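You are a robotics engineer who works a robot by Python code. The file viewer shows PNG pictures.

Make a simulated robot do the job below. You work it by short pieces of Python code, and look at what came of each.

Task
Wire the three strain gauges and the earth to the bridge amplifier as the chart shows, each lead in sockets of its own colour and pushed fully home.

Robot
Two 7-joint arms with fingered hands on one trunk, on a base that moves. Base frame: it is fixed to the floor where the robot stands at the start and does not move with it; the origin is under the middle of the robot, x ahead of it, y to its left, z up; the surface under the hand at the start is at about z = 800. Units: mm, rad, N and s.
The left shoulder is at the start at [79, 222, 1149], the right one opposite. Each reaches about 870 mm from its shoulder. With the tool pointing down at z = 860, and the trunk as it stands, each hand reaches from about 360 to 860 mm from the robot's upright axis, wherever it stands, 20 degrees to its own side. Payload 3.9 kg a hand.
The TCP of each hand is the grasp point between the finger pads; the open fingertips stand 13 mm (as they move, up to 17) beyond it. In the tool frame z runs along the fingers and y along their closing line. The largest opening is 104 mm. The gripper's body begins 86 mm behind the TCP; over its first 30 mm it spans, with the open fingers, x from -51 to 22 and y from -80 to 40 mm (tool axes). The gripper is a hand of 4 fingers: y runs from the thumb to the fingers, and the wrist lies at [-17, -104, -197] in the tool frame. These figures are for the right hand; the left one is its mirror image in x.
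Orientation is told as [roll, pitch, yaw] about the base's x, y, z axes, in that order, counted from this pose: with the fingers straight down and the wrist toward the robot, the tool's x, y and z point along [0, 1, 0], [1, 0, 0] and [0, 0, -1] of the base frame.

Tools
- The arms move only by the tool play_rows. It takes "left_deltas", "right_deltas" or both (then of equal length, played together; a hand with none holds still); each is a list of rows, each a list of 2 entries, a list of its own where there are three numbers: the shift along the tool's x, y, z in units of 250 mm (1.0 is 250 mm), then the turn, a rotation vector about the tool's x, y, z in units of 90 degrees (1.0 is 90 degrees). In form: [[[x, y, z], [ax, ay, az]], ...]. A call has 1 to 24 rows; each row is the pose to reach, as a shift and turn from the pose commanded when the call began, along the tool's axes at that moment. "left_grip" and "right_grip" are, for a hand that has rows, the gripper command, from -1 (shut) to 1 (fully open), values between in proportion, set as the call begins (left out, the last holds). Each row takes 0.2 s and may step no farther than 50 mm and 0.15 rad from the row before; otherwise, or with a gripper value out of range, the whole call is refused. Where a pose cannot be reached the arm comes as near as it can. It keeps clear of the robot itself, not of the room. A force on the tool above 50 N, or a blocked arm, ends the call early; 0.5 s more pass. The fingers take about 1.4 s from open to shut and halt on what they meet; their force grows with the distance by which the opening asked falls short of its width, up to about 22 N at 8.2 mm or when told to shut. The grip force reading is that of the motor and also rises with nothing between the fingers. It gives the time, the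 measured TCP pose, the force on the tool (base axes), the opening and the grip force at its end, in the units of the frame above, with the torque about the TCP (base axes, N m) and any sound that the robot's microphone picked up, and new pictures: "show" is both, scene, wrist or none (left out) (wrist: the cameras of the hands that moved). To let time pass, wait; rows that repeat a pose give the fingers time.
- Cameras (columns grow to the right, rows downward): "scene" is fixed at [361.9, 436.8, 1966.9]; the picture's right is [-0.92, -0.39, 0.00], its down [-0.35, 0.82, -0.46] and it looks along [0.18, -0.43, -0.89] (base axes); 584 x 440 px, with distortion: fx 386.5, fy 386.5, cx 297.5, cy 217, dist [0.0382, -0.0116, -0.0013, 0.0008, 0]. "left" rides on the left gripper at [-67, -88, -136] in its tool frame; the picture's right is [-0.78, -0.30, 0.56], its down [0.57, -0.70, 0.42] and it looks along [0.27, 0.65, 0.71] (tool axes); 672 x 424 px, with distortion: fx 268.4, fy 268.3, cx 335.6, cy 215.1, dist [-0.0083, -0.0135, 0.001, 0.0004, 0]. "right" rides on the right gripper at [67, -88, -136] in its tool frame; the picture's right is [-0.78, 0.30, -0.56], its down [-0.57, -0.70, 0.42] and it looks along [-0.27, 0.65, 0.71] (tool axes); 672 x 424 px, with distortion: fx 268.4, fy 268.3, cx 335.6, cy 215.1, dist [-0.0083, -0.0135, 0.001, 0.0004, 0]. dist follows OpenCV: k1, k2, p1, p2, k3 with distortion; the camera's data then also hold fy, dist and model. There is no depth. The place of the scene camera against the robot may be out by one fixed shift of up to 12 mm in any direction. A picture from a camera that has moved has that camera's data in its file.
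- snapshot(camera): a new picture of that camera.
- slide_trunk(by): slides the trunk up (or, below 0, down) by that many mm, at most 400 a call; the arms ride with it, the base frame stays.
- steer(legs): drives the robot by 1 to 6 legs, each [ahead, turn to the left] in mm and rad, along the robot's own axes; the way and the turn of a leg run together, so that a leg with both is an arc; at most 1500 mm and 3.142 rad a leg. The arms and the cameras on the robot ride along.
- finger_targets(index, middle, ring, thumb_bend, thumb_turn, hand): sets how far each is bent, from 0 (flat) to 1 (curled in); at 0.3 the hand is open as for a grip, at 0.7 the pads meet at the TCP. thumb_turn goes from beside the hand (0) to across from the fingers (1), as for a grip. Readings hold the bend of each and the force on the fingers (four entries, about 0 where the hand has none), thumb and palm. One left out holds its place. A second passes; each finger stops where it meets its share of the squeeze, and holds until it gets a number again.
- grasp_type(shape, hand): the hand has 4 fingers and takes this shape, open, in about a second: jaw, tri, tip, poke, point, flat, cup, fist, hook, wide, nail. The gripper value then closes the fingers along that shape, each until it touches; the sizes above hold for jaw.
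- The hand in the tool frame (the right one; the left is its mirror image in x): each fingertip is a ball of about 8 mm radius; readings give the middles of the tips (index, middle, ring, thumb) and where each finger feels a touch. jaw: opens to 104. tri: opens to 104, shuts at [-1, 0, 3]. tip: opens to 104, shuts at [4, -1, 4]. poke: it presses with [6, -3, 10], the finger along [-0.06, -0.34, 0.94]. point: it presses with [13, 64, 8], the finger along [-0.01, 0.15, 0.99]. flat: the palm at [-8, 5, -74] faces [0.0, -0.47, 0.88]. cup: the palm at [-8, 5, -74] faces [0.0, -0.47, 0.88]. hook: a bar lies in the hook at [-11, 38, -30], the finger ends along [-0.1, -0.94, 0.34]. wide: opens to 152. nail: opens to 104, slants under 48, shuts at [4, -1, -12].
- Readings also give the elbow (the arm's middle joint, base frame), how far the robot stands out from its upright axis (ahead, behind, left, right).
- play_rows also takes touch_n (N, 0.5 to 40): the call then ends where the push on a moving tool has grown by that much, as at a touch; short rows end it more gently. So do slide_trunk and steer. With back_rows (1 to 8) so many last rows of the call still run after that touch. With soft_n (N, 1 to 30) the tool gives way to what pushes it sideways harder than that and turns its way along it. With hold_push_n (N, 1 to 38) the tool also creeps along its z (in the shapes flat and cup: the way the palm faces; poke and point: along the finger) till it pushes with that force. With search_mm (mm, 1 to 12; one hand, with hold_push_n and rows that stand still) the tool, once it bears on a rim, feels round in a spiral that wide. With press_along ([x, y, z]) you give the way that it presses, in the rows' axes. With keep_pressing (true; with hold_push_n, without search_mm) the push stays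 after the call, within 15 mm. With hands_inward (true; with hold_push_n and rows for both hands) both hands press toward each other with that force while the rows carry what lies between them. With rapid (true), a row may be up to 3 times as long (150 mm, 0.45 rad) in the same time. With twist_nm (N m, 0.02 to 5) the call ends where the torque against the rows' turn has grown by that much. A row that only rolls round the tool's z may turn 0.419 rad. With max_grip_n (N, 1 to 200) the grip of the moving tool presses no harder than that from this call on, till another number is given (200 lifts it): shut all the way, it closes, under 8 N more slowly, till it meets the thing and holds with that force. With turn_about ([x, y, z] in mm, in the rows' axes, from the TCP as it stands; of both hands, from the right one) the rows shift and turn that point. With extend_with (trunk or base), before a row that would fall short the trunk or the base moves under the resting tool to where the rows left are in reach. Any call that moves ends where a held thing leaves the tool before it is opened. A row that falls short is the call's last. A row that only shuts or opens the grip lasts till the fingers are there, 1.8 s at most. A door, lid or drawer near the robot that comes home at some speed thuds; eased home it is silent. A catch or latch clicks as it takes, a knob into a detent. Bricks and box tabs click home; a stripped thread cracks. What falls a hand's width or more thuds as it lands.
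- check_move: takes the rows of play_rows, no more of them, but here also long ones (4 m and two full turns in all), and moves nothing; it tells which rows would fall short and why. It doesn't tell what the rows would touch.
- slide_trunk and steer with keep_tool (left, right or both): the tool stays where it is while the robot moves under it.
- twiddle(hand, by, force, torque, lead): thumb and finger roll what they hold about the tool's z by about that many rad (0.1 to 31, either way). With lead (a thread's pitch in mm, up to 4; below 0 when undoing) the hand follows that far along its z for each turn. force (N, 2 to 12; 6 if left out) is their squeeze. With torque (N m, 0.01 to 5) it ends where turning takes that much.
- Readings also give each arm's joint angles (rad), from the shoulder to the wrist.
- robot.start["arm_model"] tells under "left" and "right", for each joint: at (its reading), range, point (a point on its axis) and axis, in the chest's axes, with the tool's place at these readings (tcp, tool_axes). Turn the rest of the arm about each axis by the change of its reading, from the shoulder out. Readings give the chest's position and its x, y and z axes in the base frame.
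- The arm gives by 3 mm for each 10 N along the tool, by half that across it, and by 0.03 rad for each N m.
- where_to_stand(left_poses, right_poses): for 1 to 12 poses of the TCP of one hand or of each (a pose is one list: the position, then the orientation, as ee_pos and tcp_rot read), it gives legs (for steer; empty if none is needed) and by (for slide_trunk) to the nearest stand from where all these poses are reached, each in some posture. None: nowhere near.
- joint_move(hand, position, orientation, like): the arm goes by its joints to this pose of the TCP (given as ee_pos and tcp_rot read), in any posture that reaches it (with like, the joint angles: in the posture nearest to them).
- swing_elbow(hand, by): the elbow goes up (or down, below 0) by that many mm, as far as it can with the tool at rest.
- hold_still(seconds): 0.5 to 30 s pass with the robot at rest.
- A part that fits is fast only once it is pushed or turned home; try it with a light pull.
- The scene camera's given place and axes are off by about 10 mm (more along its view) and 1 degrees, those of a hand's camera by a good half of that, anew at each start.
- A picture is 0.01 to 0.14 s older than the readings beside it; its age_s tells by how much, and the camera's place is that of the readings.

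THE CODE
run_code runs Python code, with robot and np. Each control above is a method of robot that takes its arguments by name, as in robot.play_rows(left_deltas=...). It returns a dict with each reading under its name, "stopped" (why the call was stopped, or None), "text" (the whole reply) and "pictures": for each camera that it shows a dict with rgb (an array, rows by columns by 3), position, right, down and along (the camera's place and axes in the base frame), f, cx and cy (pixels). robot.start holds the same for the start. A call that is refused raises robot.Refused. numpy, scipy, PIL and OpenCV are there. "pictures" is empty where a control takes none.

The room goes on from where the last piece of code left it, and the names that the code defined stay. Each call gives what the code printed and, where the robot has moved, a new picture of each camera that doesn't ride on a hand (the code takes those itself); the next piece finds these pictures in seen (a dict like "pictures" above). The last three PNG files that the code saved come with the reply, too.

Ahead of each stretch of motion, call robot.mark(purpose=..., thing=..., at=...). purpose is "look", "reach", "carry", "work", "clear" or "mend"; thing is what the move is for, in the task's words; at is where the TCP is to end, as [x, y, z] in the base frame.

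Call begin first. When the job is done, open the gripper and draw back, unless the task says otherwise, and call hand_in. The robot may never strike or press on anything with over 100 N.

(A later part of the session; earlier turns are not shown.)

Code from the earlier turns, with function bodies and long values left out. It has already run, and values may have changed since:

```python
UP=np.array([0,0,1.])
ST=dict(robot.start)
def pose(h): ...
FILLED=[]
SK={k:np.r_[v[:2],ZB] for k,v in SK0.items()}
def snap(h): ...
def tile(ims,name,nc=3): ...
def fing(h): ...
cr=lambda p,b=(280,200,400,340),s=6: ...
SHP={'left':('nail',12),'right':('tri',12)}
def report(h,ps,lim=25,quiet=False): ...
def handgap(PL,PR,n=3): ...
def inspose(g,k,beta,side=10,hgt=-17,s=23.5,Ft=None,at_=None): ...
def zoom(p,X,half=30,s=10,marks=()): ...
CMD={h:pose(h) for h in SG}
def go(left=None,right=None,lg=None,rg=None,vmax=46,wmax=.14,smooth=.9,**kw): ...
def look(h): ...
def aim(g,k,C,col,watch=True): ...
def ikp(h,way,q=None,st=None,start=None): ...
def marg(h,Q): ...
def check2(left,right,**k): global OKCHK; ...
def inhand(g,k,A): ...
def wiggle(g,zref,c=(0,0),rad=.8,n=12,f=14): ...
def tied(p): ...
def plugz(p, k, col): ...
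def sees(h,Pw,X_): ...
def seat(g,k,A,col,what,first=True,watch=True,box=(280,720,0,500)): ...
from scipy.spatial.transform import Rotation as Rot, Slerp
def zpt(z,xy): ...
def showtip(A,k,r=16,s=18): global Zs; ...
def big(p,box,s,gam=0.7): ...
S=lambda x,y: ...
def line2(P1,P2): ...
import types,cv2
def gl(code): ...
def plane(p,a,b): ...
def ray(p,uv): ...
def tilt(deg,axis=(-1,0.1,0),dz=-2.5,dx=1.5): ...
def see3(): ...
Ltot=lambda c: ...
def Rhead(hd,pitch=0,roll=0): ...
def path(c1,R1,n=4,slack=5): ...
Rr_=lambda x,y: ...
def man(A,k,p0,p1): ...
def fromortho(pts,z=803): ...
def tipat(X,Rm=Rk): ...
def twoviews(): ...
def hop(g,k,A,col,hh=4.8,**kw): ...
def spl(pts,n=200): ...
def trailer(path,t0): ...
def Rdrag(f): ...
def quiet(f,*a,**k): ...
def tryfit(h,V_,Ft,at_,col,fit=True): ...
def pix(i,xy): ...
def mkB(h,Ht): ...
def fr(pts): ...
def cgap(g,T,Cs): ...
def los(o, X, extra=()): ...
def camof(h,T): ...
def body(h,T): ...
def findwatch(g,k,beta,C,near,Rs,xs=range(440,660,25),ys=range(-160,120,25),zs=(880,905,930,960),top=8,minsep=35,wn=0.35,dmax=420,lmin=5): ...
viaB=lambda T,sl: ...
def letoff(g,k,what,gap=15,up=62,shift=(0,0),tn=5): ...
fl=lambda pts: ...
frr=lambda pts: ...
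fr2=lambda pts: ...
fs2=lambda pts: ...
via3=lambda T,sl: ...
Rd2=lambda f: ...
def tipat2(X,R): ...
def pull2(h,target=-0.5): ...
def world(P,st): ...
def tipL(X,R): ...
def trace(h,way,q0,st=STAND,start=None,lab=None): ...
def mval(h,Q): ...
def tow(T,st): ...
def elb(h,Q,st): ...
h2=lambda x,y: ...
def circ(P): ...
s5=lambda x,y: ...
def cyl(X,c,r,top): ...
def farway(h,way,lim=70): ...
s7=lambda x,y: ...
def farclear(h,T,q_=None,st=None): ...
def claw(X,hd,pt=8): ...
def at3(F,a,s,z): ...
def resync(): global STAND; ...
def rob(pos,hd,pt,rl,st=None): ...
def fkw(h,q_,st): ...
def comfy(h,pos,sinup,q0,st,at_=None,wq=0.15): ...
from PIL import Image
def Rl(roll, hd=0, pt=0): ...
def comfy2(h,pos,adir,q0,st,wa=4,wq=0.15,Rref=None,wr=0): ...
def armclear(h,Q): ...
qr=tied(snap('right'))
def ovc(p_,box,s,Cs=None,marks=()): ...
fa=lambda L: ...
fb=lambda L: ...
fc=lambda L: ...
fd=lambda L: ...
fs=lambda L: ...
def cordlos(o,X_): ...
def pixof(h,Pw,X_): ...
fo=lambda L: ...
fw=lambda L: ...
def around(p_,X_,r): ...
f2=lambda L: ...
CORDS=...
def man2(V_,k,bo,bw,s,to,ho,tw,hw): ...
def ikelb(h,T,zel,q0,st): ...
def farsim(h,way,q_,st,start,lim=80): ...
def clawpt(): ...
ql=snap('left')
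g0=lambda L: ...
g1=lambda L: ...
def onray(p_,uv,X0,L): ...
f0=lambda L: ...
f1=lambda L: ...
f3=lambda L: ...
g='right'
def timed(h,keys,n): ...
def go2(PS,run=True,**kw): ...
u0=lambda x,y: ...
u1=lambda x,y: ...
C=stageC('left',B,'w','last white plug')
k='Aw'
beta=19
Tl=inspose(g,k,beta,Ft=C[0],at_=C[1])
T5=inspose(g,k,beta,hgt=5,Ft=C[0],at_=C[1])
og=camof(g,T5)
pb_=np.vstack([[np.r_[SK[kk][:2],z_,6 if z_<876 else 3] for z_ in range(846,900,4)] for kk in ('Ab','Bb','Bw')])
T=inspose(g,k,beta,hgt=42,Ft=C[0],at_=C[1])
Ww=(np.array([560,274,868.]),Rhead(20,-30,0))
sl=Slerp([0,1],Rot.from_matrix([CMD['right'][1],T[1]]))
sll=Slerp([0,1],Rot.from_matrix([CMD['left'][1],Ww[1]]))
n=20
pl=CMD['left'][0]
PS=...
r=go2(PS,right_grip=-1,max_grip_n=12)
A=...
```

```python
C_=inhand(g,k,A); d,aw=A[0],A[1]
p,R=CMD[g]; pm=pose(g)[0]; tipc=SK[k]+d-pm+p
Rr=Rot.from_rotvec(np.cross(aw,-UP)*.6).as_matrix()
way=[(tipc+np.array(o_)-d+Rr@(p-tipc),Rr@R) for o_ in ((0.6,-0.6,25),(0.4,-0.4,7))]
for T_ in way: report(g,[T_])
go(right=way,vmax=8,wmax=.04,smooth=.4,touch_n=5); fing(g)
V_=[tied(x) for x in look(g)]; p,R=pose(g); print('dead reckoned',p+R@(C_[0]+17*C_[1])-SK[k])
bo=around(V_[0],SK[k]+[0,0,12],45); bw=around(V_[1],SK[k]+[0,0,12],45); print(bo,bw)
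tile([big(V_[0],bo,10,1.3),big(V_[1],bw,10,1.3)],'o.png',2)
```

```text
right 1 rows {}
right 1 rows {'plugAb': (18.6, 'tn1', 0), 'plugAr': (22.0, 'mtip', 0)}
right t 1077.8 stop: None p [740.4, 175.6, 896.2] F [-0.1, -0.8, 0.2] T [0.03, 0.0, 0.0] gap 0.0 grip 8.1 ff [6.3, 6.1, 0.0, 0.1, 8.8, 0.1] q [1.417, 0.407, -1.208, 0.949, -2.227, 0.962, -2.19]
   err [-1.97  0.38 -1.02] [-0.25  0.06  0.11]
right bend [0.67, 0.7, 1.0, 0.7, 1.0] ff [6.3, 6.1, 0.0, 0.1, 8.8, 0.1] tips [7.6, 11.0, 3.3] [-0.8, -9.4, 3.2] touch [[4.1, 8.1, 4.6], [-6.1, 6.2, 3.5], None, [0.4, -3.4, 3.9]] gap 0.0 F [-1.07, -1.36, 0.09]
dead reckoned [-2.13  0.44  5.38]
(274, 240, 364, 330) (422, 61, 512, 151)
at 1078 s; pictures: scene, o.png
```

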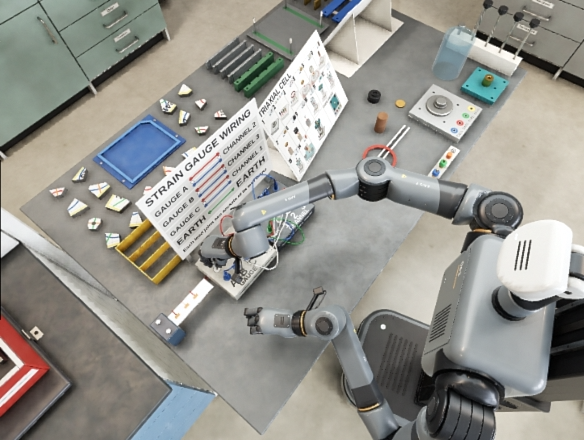

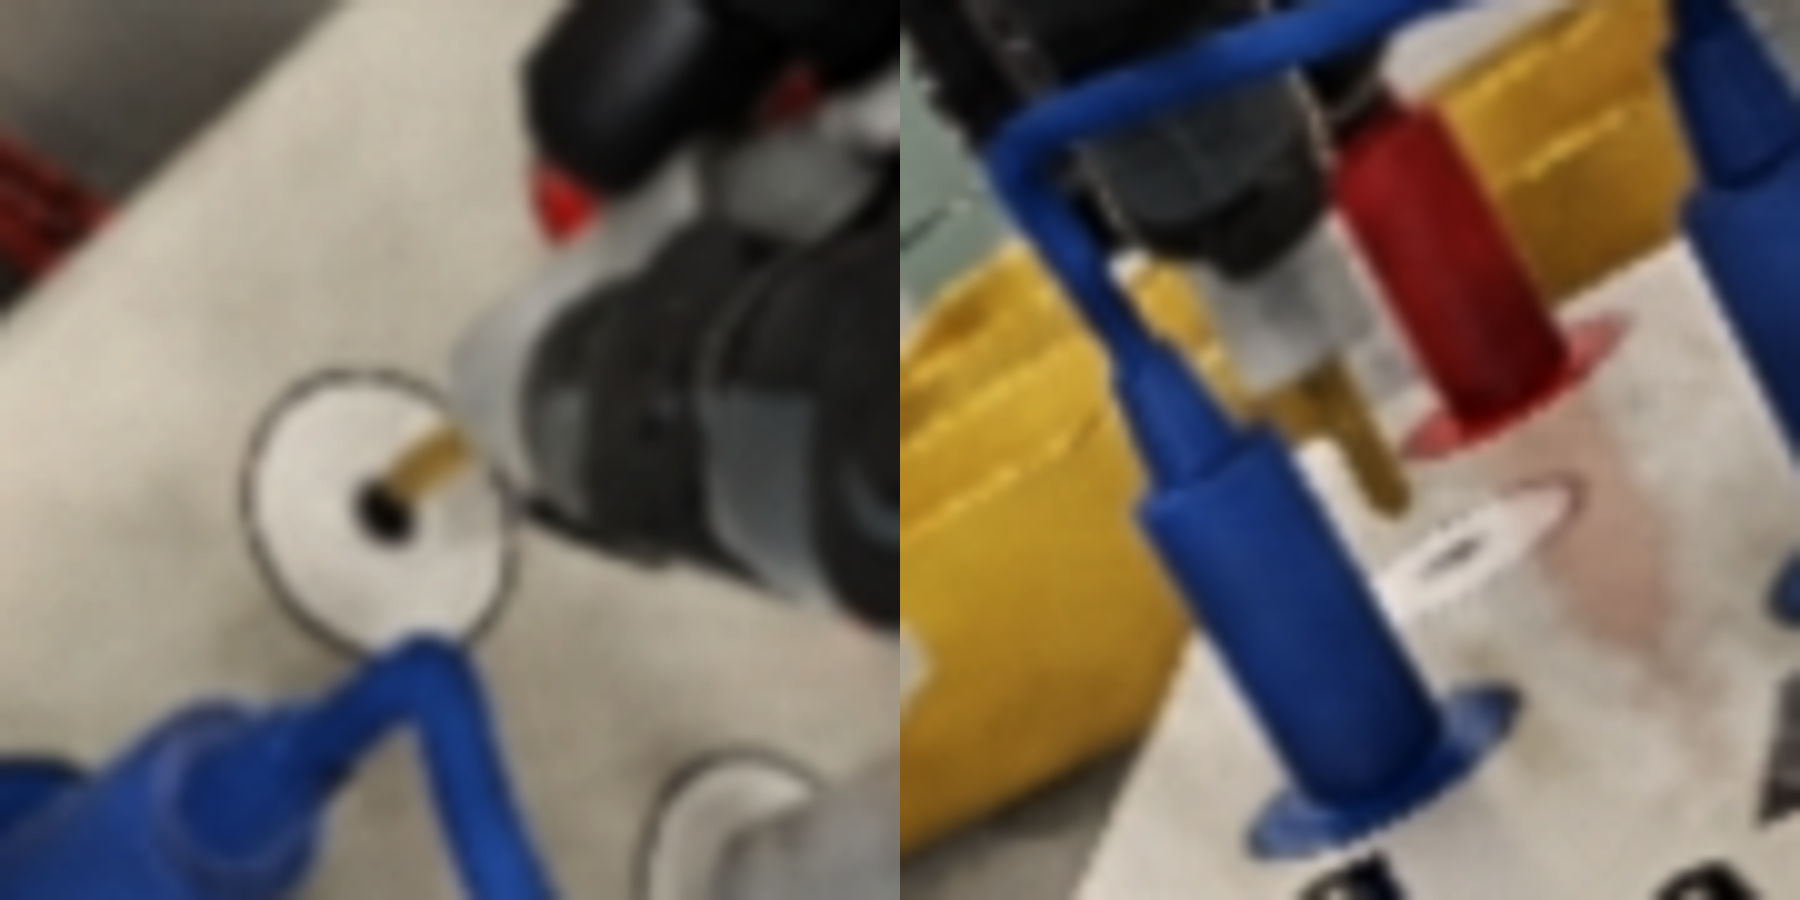

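```python
d=man2(V_,k,bo,bw,10,(392,492),(384,514),(1398,515),(1458,557))
if np.linalg.norm(d[:2])<4.5:
    zref,ok=seat(g,k,(d,np.array([0,0,-1.]),V_),'w','white plug into Gauge A white socket',first=False,box=(450,860,-200,350))
```

```text
tip - socket [-2.74  2.36  7.47] [0.11 0.1 ] [-0.08  0.03] [-3.24  0.7 ]
right t 1079.7 stop: None p [743.1, 175.0, 883.7] F [-0.8, -1.0, 4.5] T [-0.03, -0.02, 0.01] gap 0.0 grip 12.4 ff [7.9, 7.6, 0.0, 0.0, 11.7, 0.1] q [1.398, 0.394, -1.213, 0.923, -2.231, 0.929, -2.196]
depth 5.0
right t 1081.7 stop: None p [742.5, 174.4, 875.7] F [-1.0, -0.2, 12.4] T [-0.07, -0.11, -0.01] gap 0.0 grip 11.6 ff [9.1, 10.8, 0.0, 0.1, 15.3, 0.1] q [1.389, 0.387, -1.222, 0.918, -2.243, 0.911, -2.185]
depth 13.0
right bend [0.67, 0.7, 1.0, 0.7, 1.0] ff [9.1, 10.8, 0.0, 0.1, 15.3, 0.1] tips [7.4, 11.5, 5.8] [-1.2, -8.8, 2.5] touch [[4.4, 7.7, 4.1], [-6.4, 6.6, 6.7], None, [0.1, -2.8, 4.2]] gap 0.0 F [-0.53, -0.47, 9.06]
right t 1083.8 stop: None p [742.3, 175.8, 873.5] F [-2.4, -0.8, 11.0] T [-0.11, -0.1, 0.01] gap 0.0 grip 11.9 ff [9.5, 10.8, 0.1, 0.0, 15.1, 0.0] q [1.386, 0.384, -1.225, 0.915, -2.246, 0.908, -2.182]
depth 15.2
right bend [0.67, 0.7, 1.0, 0.7, 1.0] ff [9.5, 10.8, 0.1, 0.0, 15.1, 0.0] tips [7.4, 11.5, 5.8] [-0.4, -9.3, 3.0] touch [[4.2, 7.9, 4.0], [-5.2, 6.4, 7.0], None, [0.0, -2.5, 4.3]] gap 0.0 F [-1.01, -0.4, 13.85]
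NO SNAP
at 1084 s; pictures: scene, o.png
```

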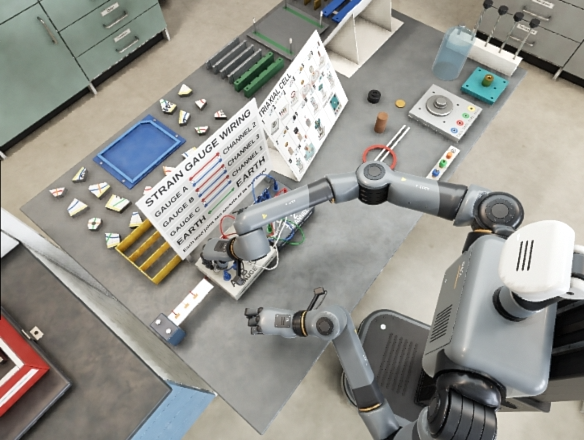

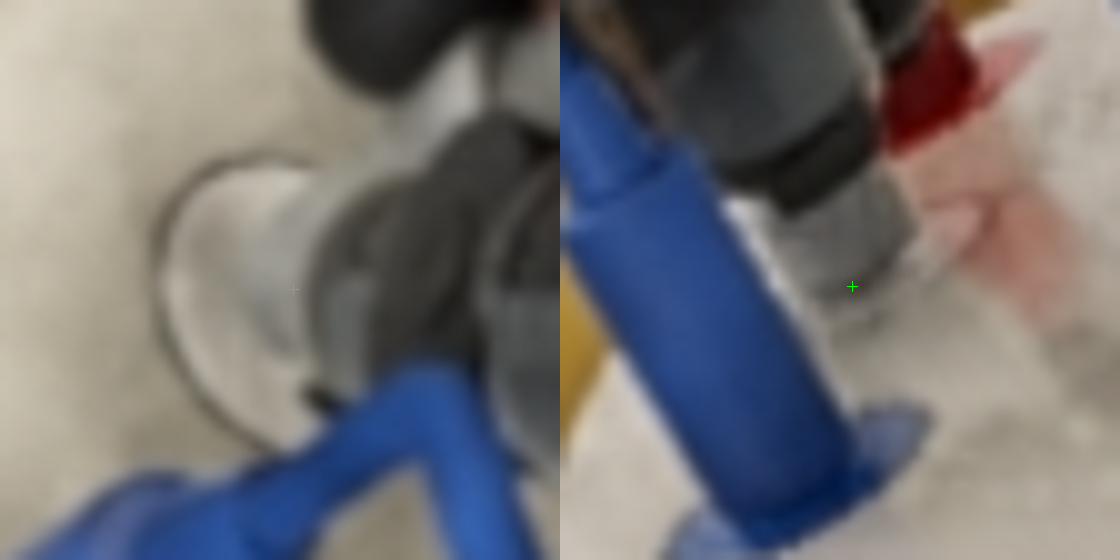

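```python
print(ST['right_mean force'])
robot.mark(purpose='work',thing='white plug into Gauge A white socket',at=[743,175,871])
ok=wiggle(g,zref,(-1.2,-0.4),rad=0,n=10,f=18); print(ok, ST['right_mean force'])
V_=[tied(x) for x in look(g)]; tile([zoom(x,SK[k],28,10,[SK[k]]) for x in V_],'o.png')
```

```text
[-1.01, -0.4, 13.85]
right t 1086.0 stop: None p [740.4, 175.2, 869.1] F [-0.9, -1.4, 17.6] T [-0.08, -0.12, -0.04] gap 0.0 grip 11.9 ff [11.6, 13.0, 0.1, 0.1, 16.0, 0.0] q [1.382, 0.384, -1.23, 0.918, -2.253, 0.901, -2.173]
  !! ['heard: snap']
depth 19.6
right bend [0.66, 0.7, 1.0, 0.7, 1.0] ff [11.6, 13.0, 0.1, 0.1, 16.0, 0.0] tips [7.4, 11.5, 5.8] [-0.1, -8.2, 3.1] touch [[3.8, 8.0, 4.5], [-5.7, 5.6, 7.7], None, [-0.2, -2.0, 4.1]] gap 0.0 F [0.16, -0.31, 16.46]
True [0.16, -0.31, 16.46]
at 1086 s; pictures: scene, o.png
```

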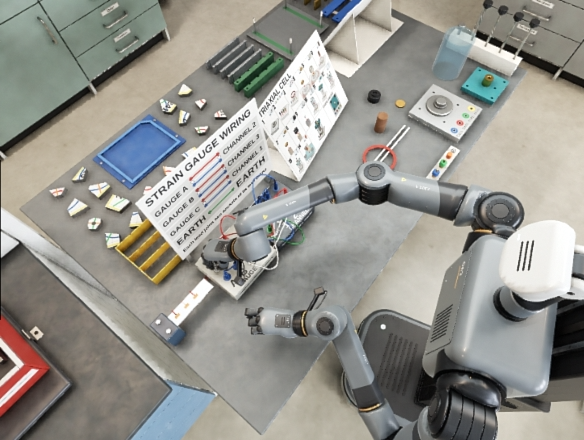

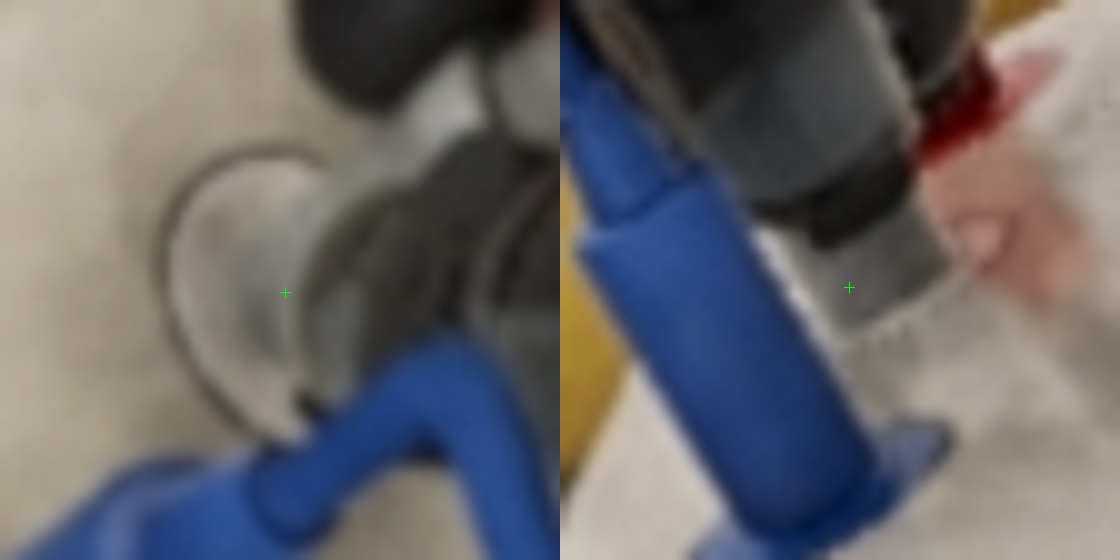

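```python
robot.mark(purpose='work',thing='white plug in Gauge A: light pull',at=pose(g)[0].tolist())
z0=pose(g)[0][2]; pull2(g,target=0.5)
if ST[g+'_mean force'][2]>-0.8: pull2(g,target=-2.5)
ok=ST[g+'_mean force'][2]<-0.8 and pose(g)[0][2]-z0<6.5; print(ok)
if ok:
    letoff(g,k,'white plug in Gauge A',gap=13,up=95,shift=(0,0),tn=4); fing(g)
    twoviews(); tl=tied(ql); tr=tied(qr)
    Image.fromarray(np.hstack([plugz(tl,kk,kk[1]) for kk in ('Aw','Ab','Ar','Bb','Cb')]+[plugz(tr,'Aw','w')])).save('s.png')
```

```text
pull: rose 1.8 F [-0.03, 1.4, -0.82]
True
right t 1092.5 stop: None p [741.4, 174.8, 965.1] F [1.0, -0.3, 1.5] T [-0.01, 0.02, 0.03] gap 12.7 grip 0.1 ff [0.1, 0.0, 0.0, 0.0, 0.0, 0.0] q [1.508, 0.459, -1.175, 0.981, -2.138, 1.047, -2.238]
   err [-1.3  1.1 -0.8] [-0.06  0.11 -0.06]
right bend [0.65, 0.65, 0.95, 0.65, 1.0] ff [0.1, 0.0, 0.0, 0.0, 0.0, 0.0] tips [8.4, 14.1, 4.2] [0.1, -15.0, 3.3] touch [[4.1, 10.1, 3.3], None, None, None] gap 12.7 F [-0.82, 0.92, 0.82]
at 1092 s; pictures: scene, p.png, o.png, s.png
```

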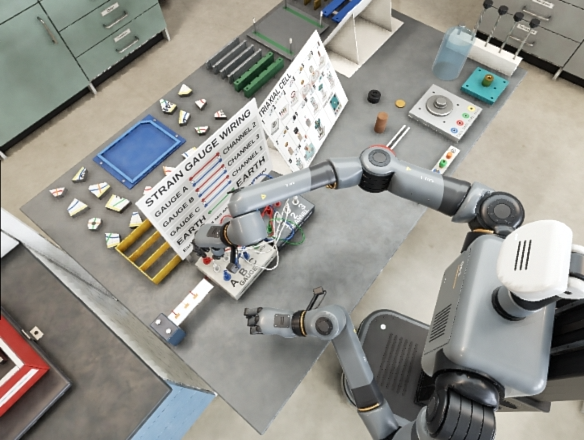

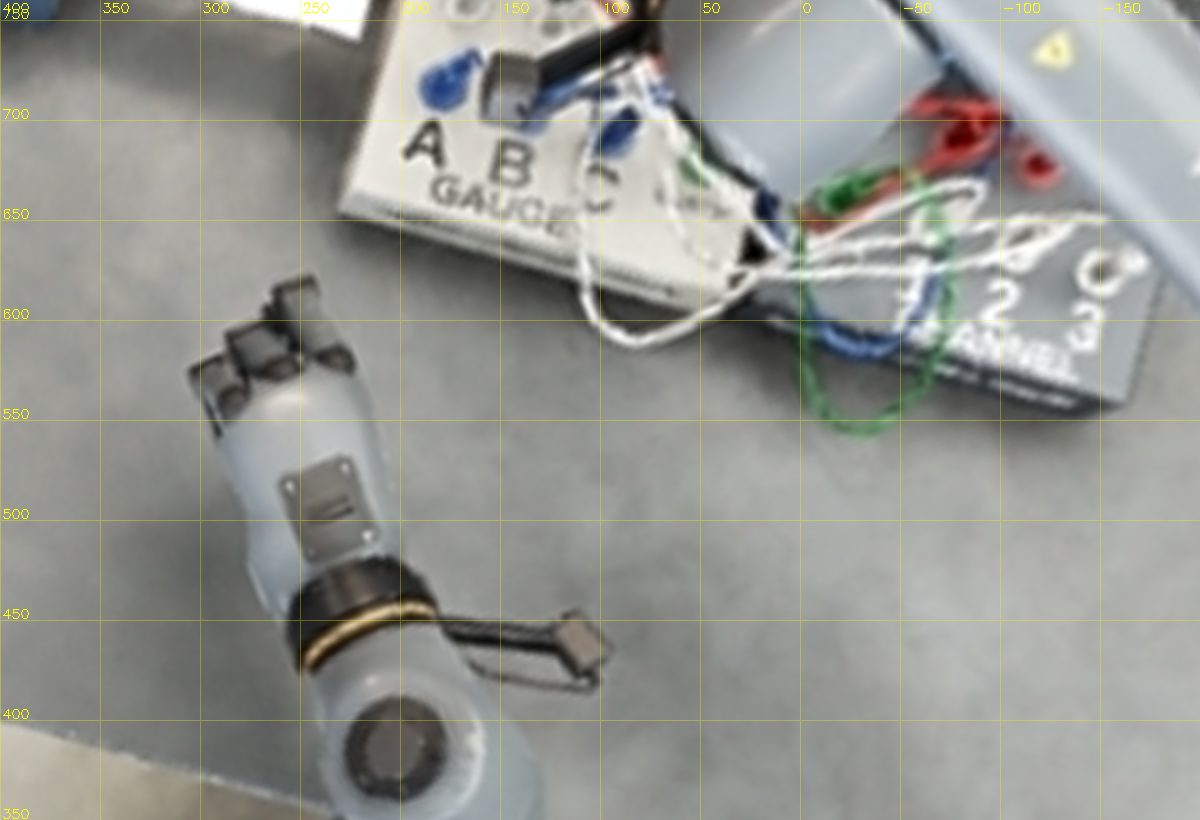

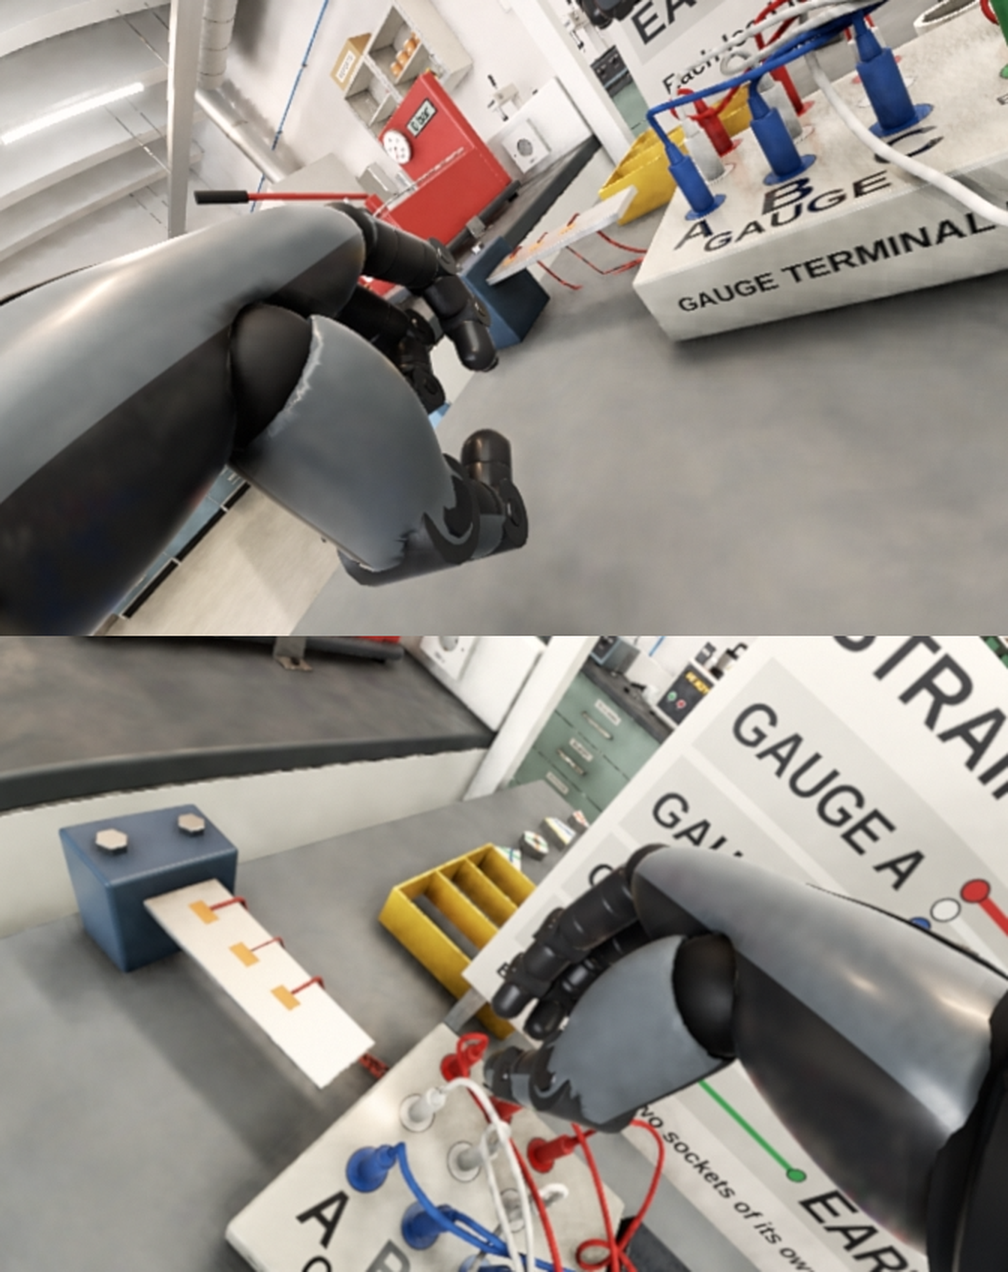

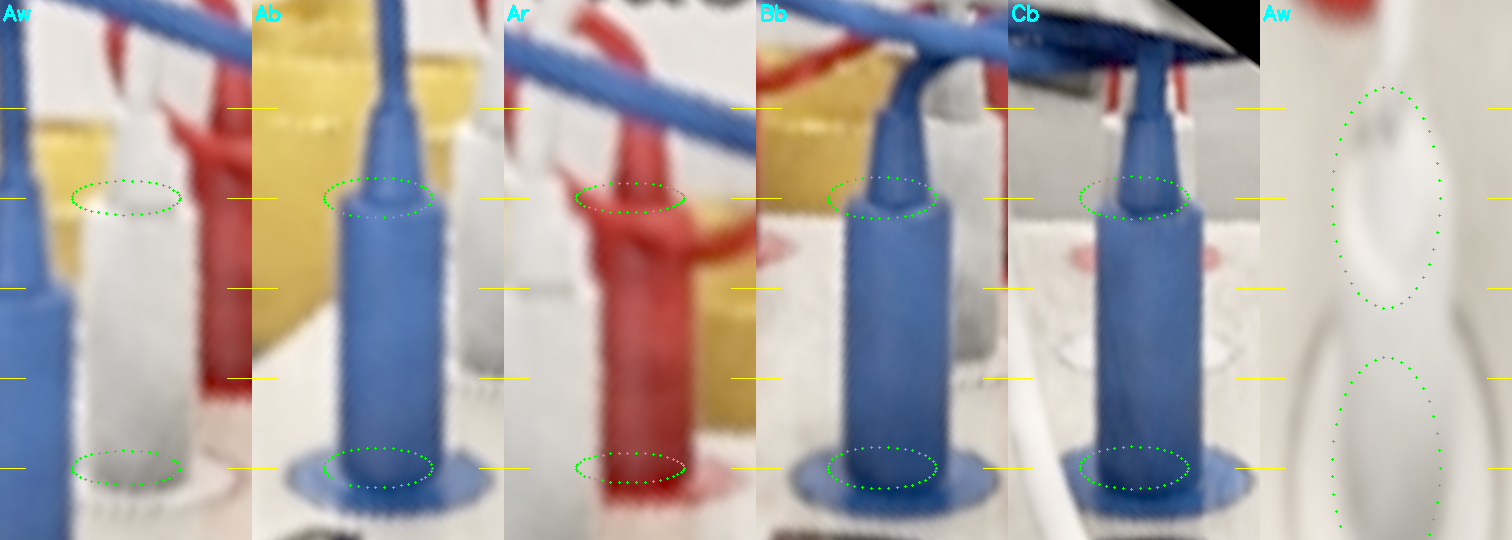

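```python
PRf=(np.array([470,-150,1010.]),Rhead(-5,0,12)); PLf_=(np.array([480,340,960.]),Rhead(-22,-22,-15))
p,R=CMD['right']; sl=Slerp([0,1],Rot.from_matrix([R,PRf[1]]))
wr=[(p+[-45,-25,45],sl(.1).as_matrix()),(np.array([580,0,1030.]),sl(.55).as_matrix()),PRf]
p,R=CMD['left']; sll=Slerp([0,1],Rot.from_matrix([R,PLf_[1]]))
wl=[(p+[-35,20,40],sll(.3).as_matrix()),PLf_]
SHP['left']=('nail',104); SHP['right']=('tri',104)
PS=check2(wl,wr); print(min(min(x[0] for x in cgap('right',P_,CORDS)) for P_ in PS['right']),[pixof('left',PLf_,SK[kk]) for kk in ('Ar','Ab','Cr','3b','3w')])
if OKCHK:
    robot.mark(purpose='clear',thing='the wired amplifier and gauge panel',at=PRf[0].tolist())
    go(left=wl,right=wr,lg=1,rg=1)
    q=snap('scene'); ql=snap('left'); qr=snap('right')
    Image.fromarray(big(ql,(180,20,600,330),4,.85)).save('o.png'); Image.fromarray(big(qr,(20,20,360,290),5,.85)).save('p.png'); Image.fromarray(big(q,(130,90,350,310),7,1)).save('s.png')
```

```text
left 11 rows {}
right 11 rows {}
hands (118.3, 'ipip', 'tn1') 0
['every row is in reach']
58.1 [array([368., 181.]), array([382., 198.]), array([409., 161.]), array([528., 104.]), array([570., 109.])]
left t 1096.3 stop: None p [480.8, 339.3, 960.8] F [-0.1, -0.3, 0.4] T [0.03, -0.01, 0.01] gap 96.6 grip 0.1 ff [0.1, 0.1, 0.0, 0.0, 0.1, 0.1] q [-1.11, 1.686, 0.637, 2.435, 0.393, -0.161, 1.365]
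   err [ 0.8 -0.7  0.8] [-0.03  0.2   0.18]
right t 1096.3 stop: None p [469.4, -151.0, 1007.0] F [0.0, 0.1, 0.6] T [-0.04, 0.01, -0.02] gap 101.2 grip 0.2 ff [0.0, 0.1, 0.0, 0.0, 0.0, 0.0] q [1.044, 2.107, -1.018, 2.278, -1.457, 0.744, -2.381]
   err [-0.6 -1.  -3. ] [-0.11 -0.34  0.07]
at 1098 s; pictures: scene, o.png, p.png, s.png
```

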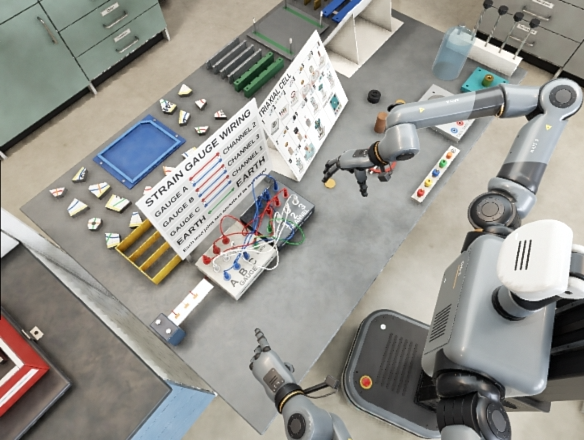

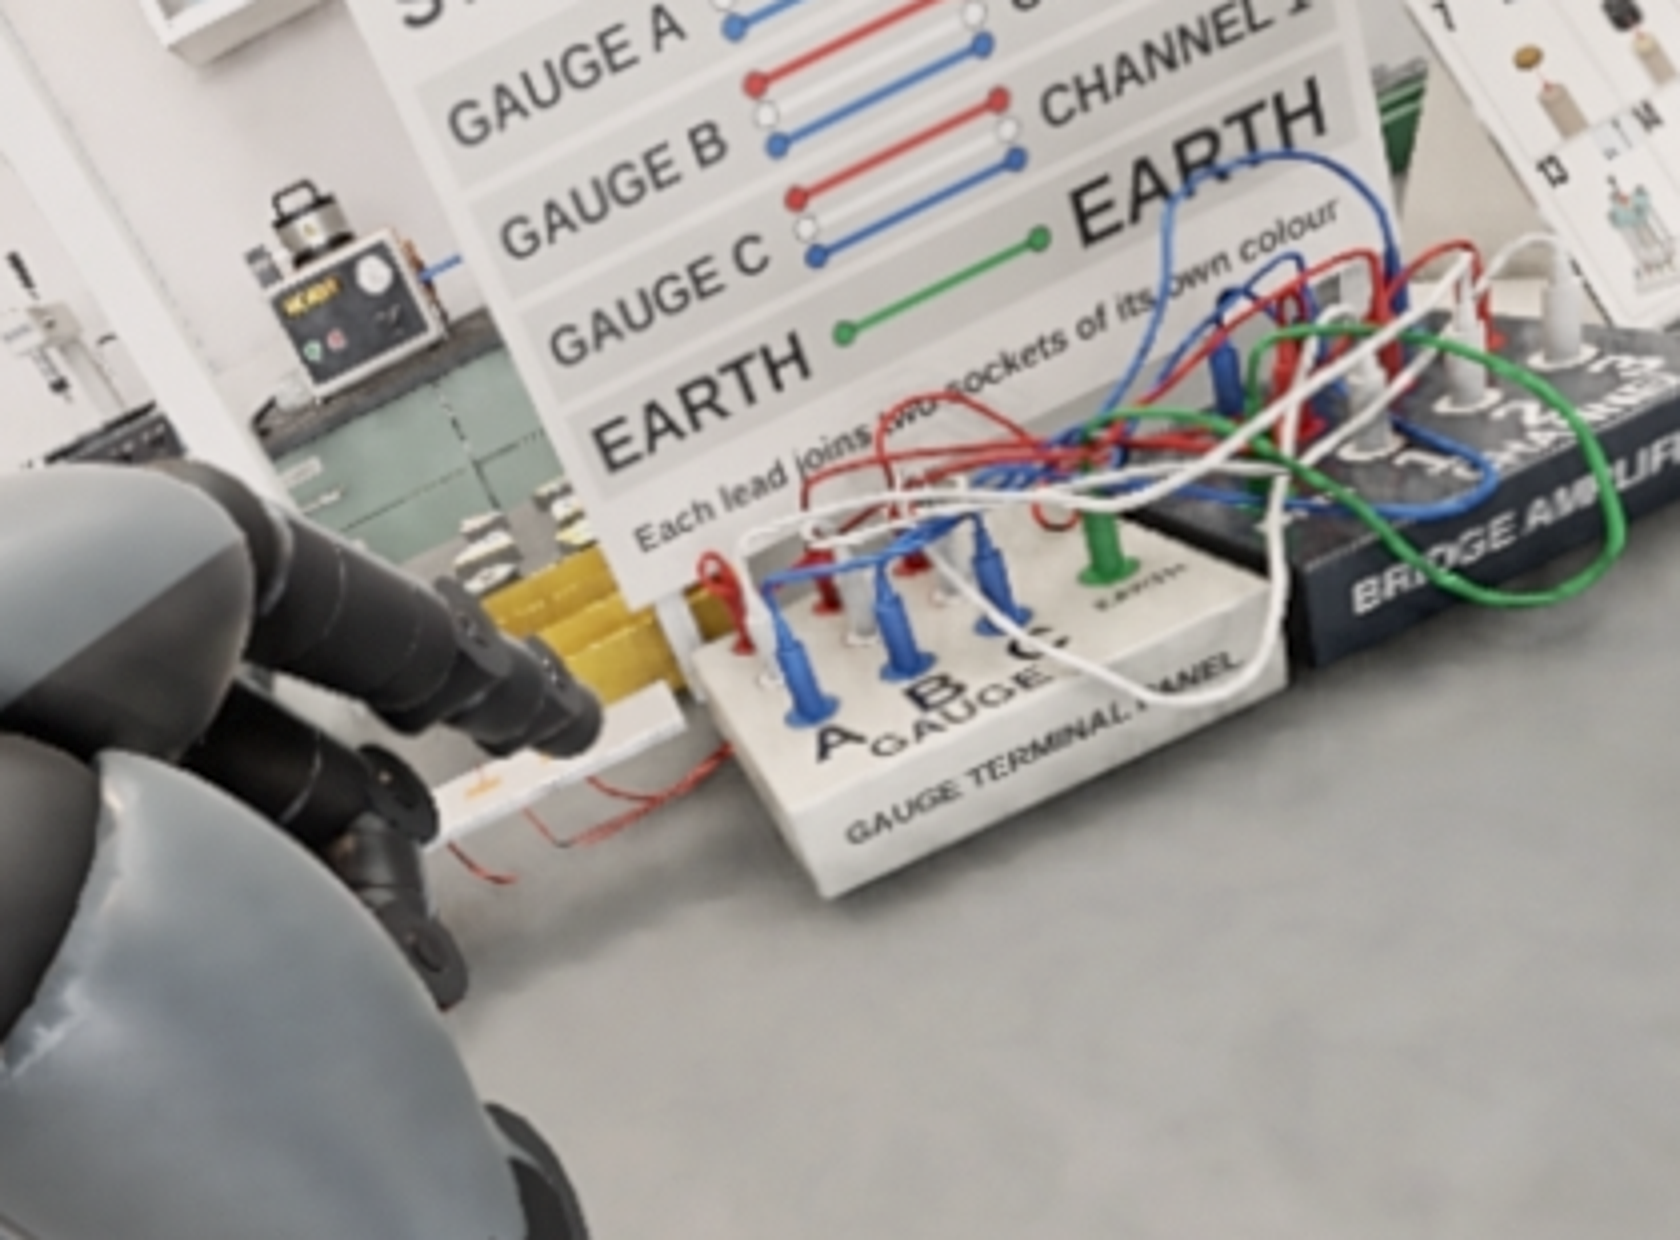

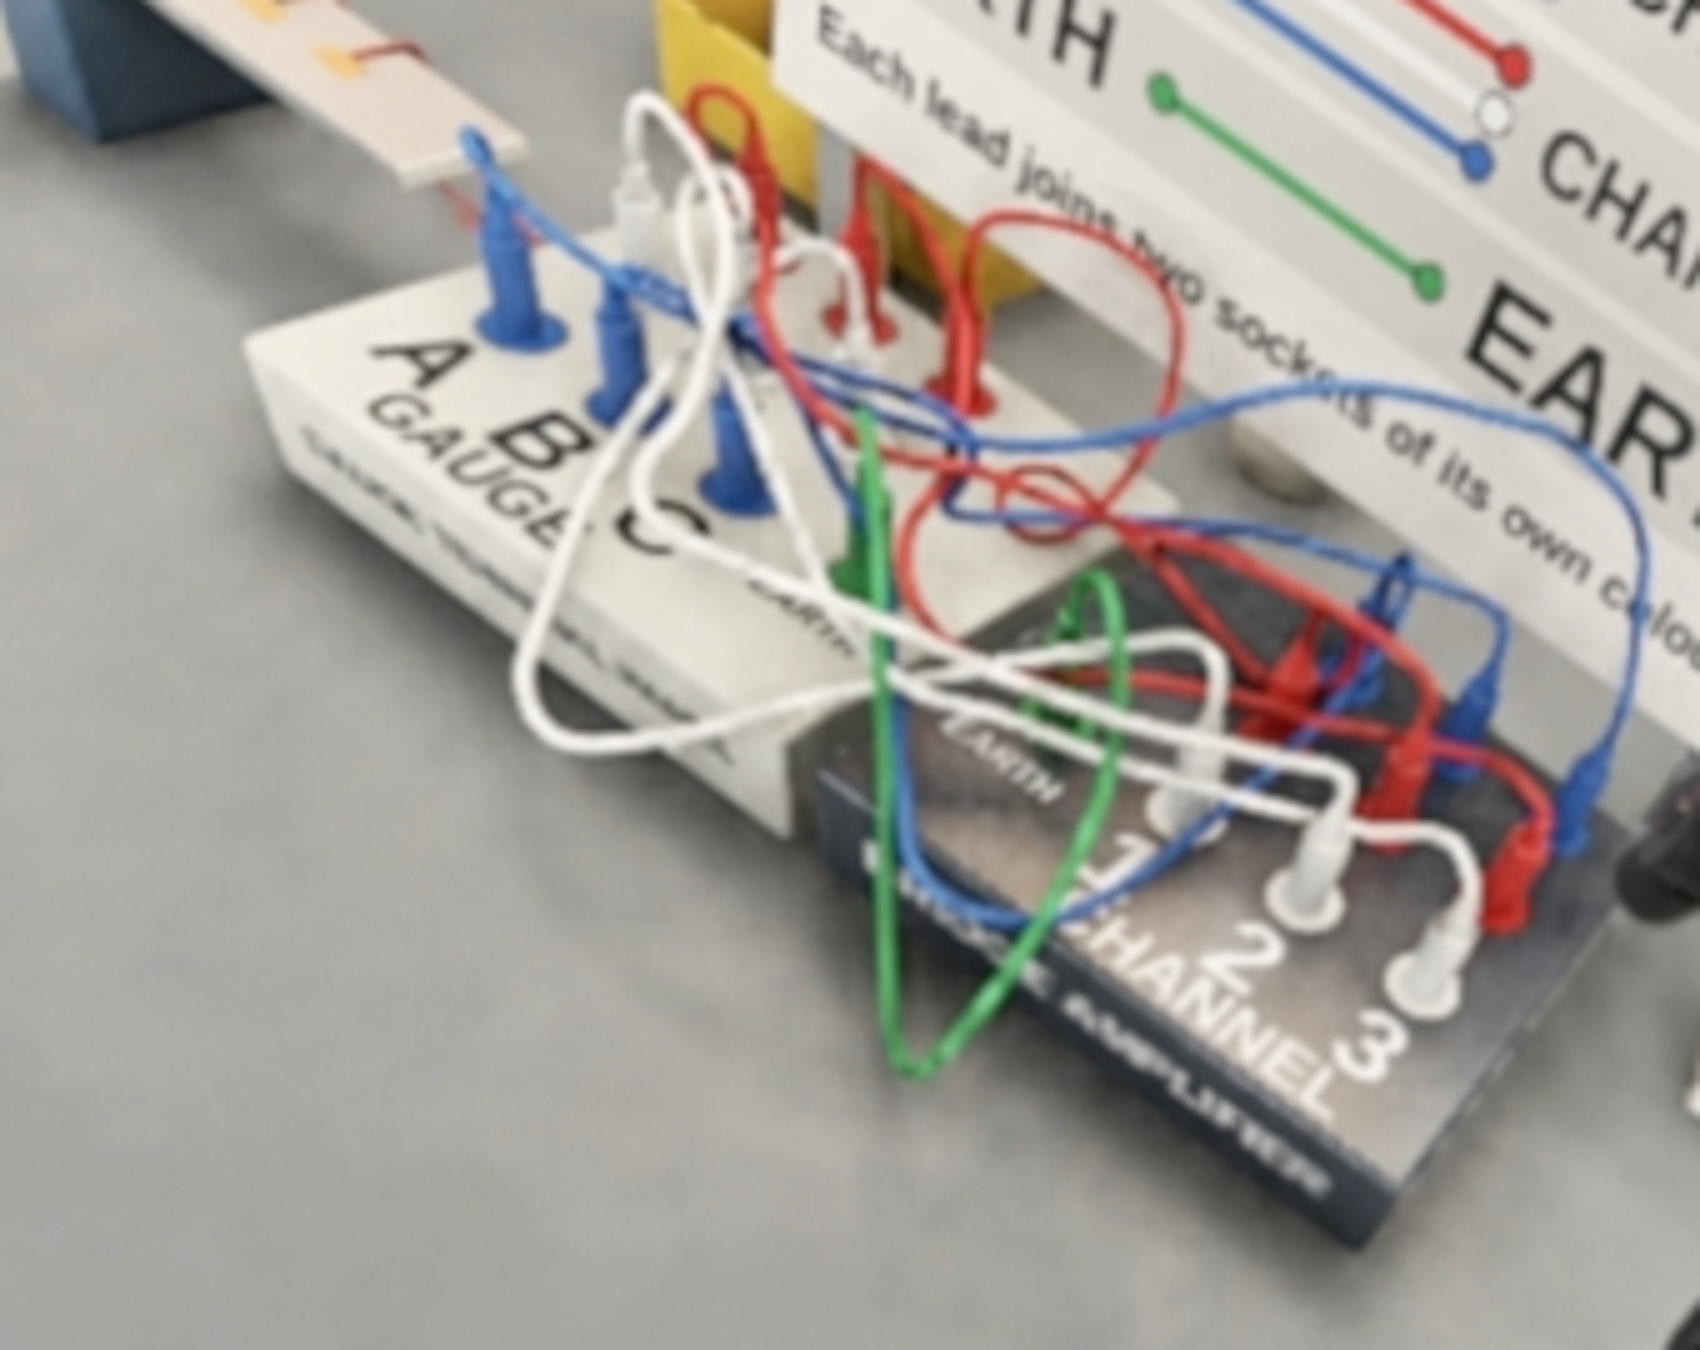

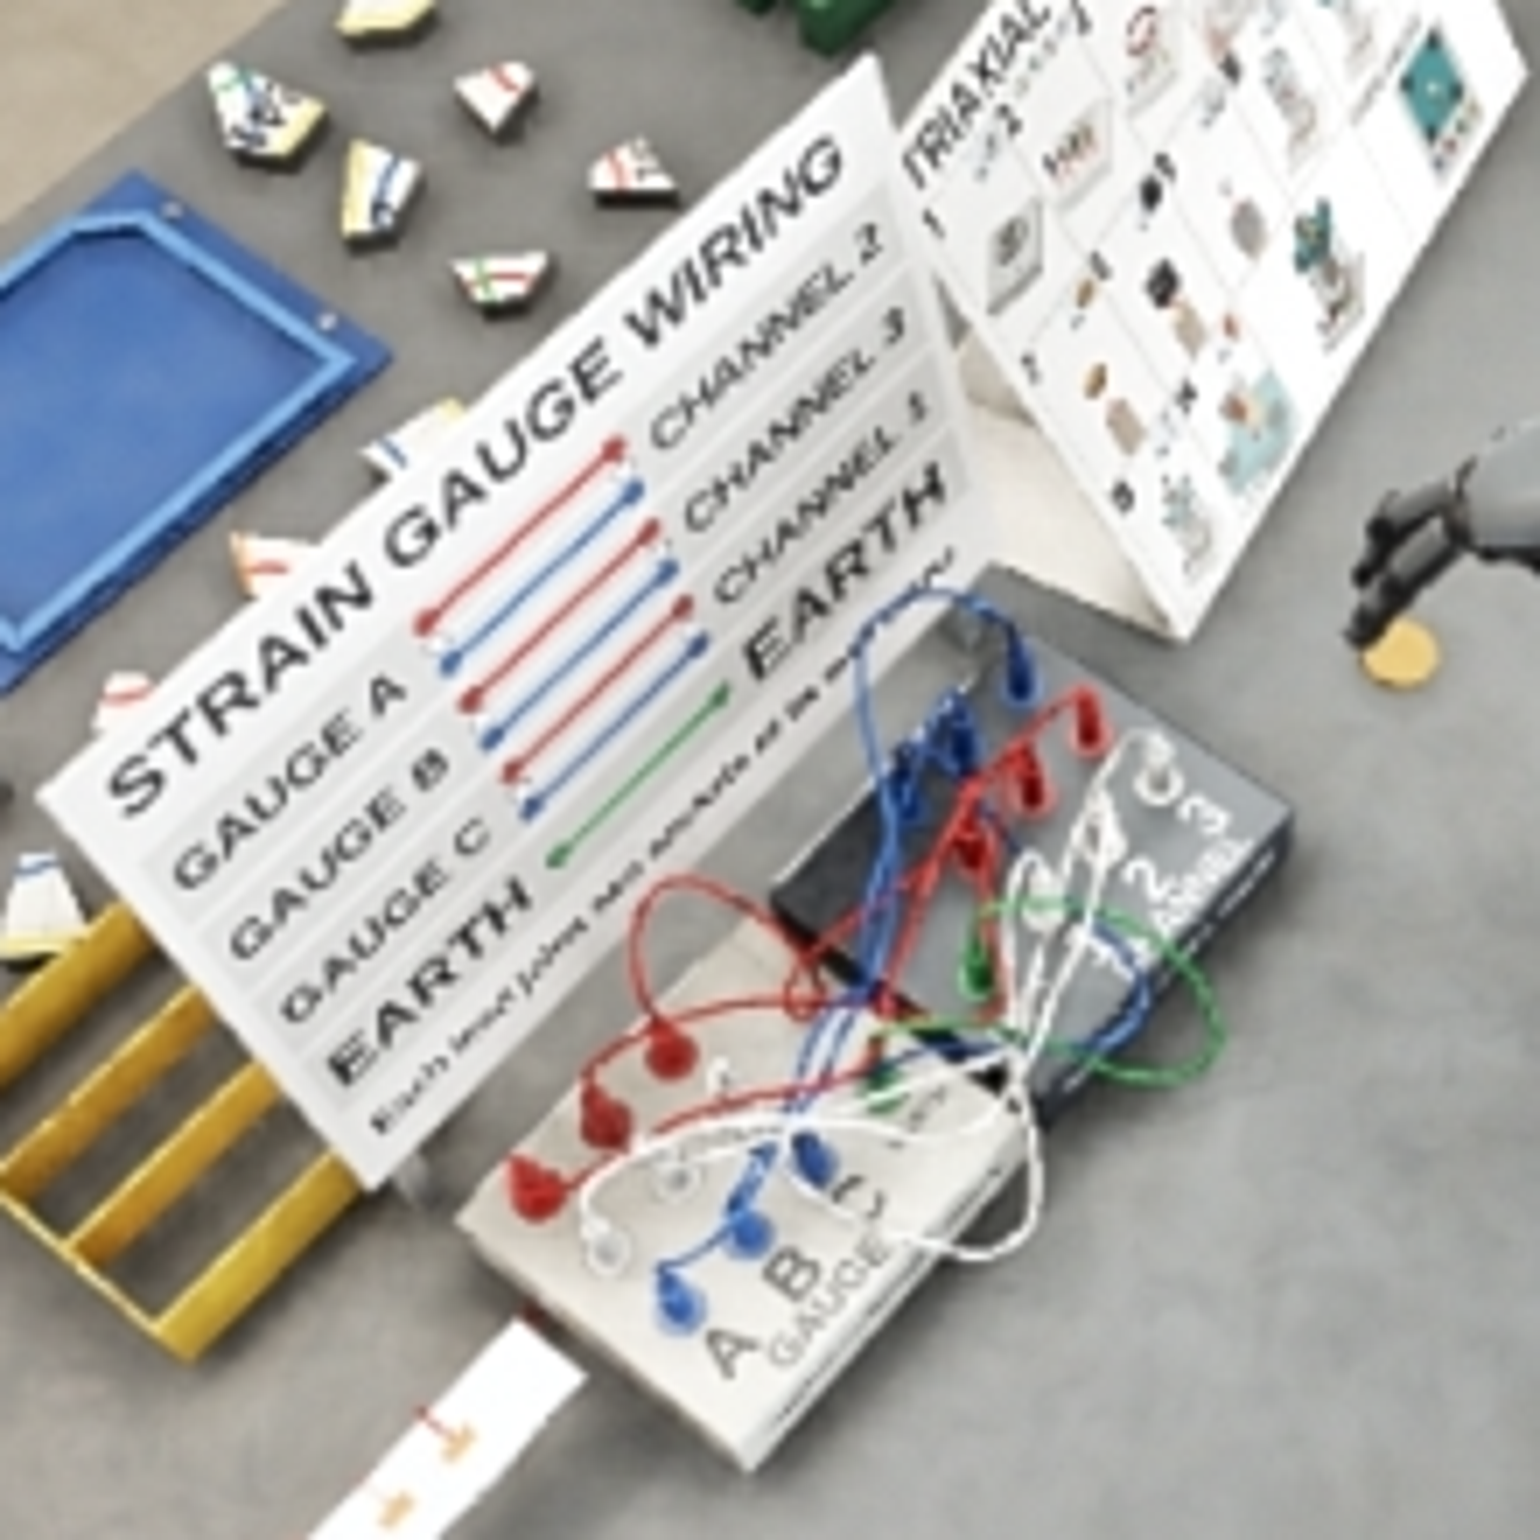

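```python
def small(p_,kk):
    im=plugz(p_,kk,kk[1]); return cv2.resize(im,(176,378),interpolation=cv2.INTER_AREA)
G=['Ab','Aw','Ar','Bb','Bw','Br','Cb','Cw','Cr','Gg']; Am=['Eg','1w','1r','1b','2w','2r','2b','3w','3r','3b']
rows=[np.hstack([small(p_,kk) for kk in L]) for L in (G,Am) for p_ in (ql,qr)]
Image.fromarray(np.vstack(rows)).save('o.png')
s0=robot.start['pictures']['scene']['rgb']
Image.fromarray(np.hstack([cv2.resize(s0,None,fx=1.6,fy=1.6,interpolation=cv2.INTER_CUBIC),cv2.resize(q['rgb'],None,fx=1.6,fy=1.6,interpolation=cv2.INTER_CUBIC)])).save('p.png')
print(sorted(FILLED),len(set(FILLED)))
```

```text
['1b', '1r', '1w', '2b', '2r', '2w', '3b', '3r', '3w', 'Ab', 'Ar', 'Aw', 'Bb', 'Br', 'Bw', 'Cb', 'Cr', 'Cw', 'Eg', 'Gg'] 20
at 1098 s; pictures: o.png, p.png
```

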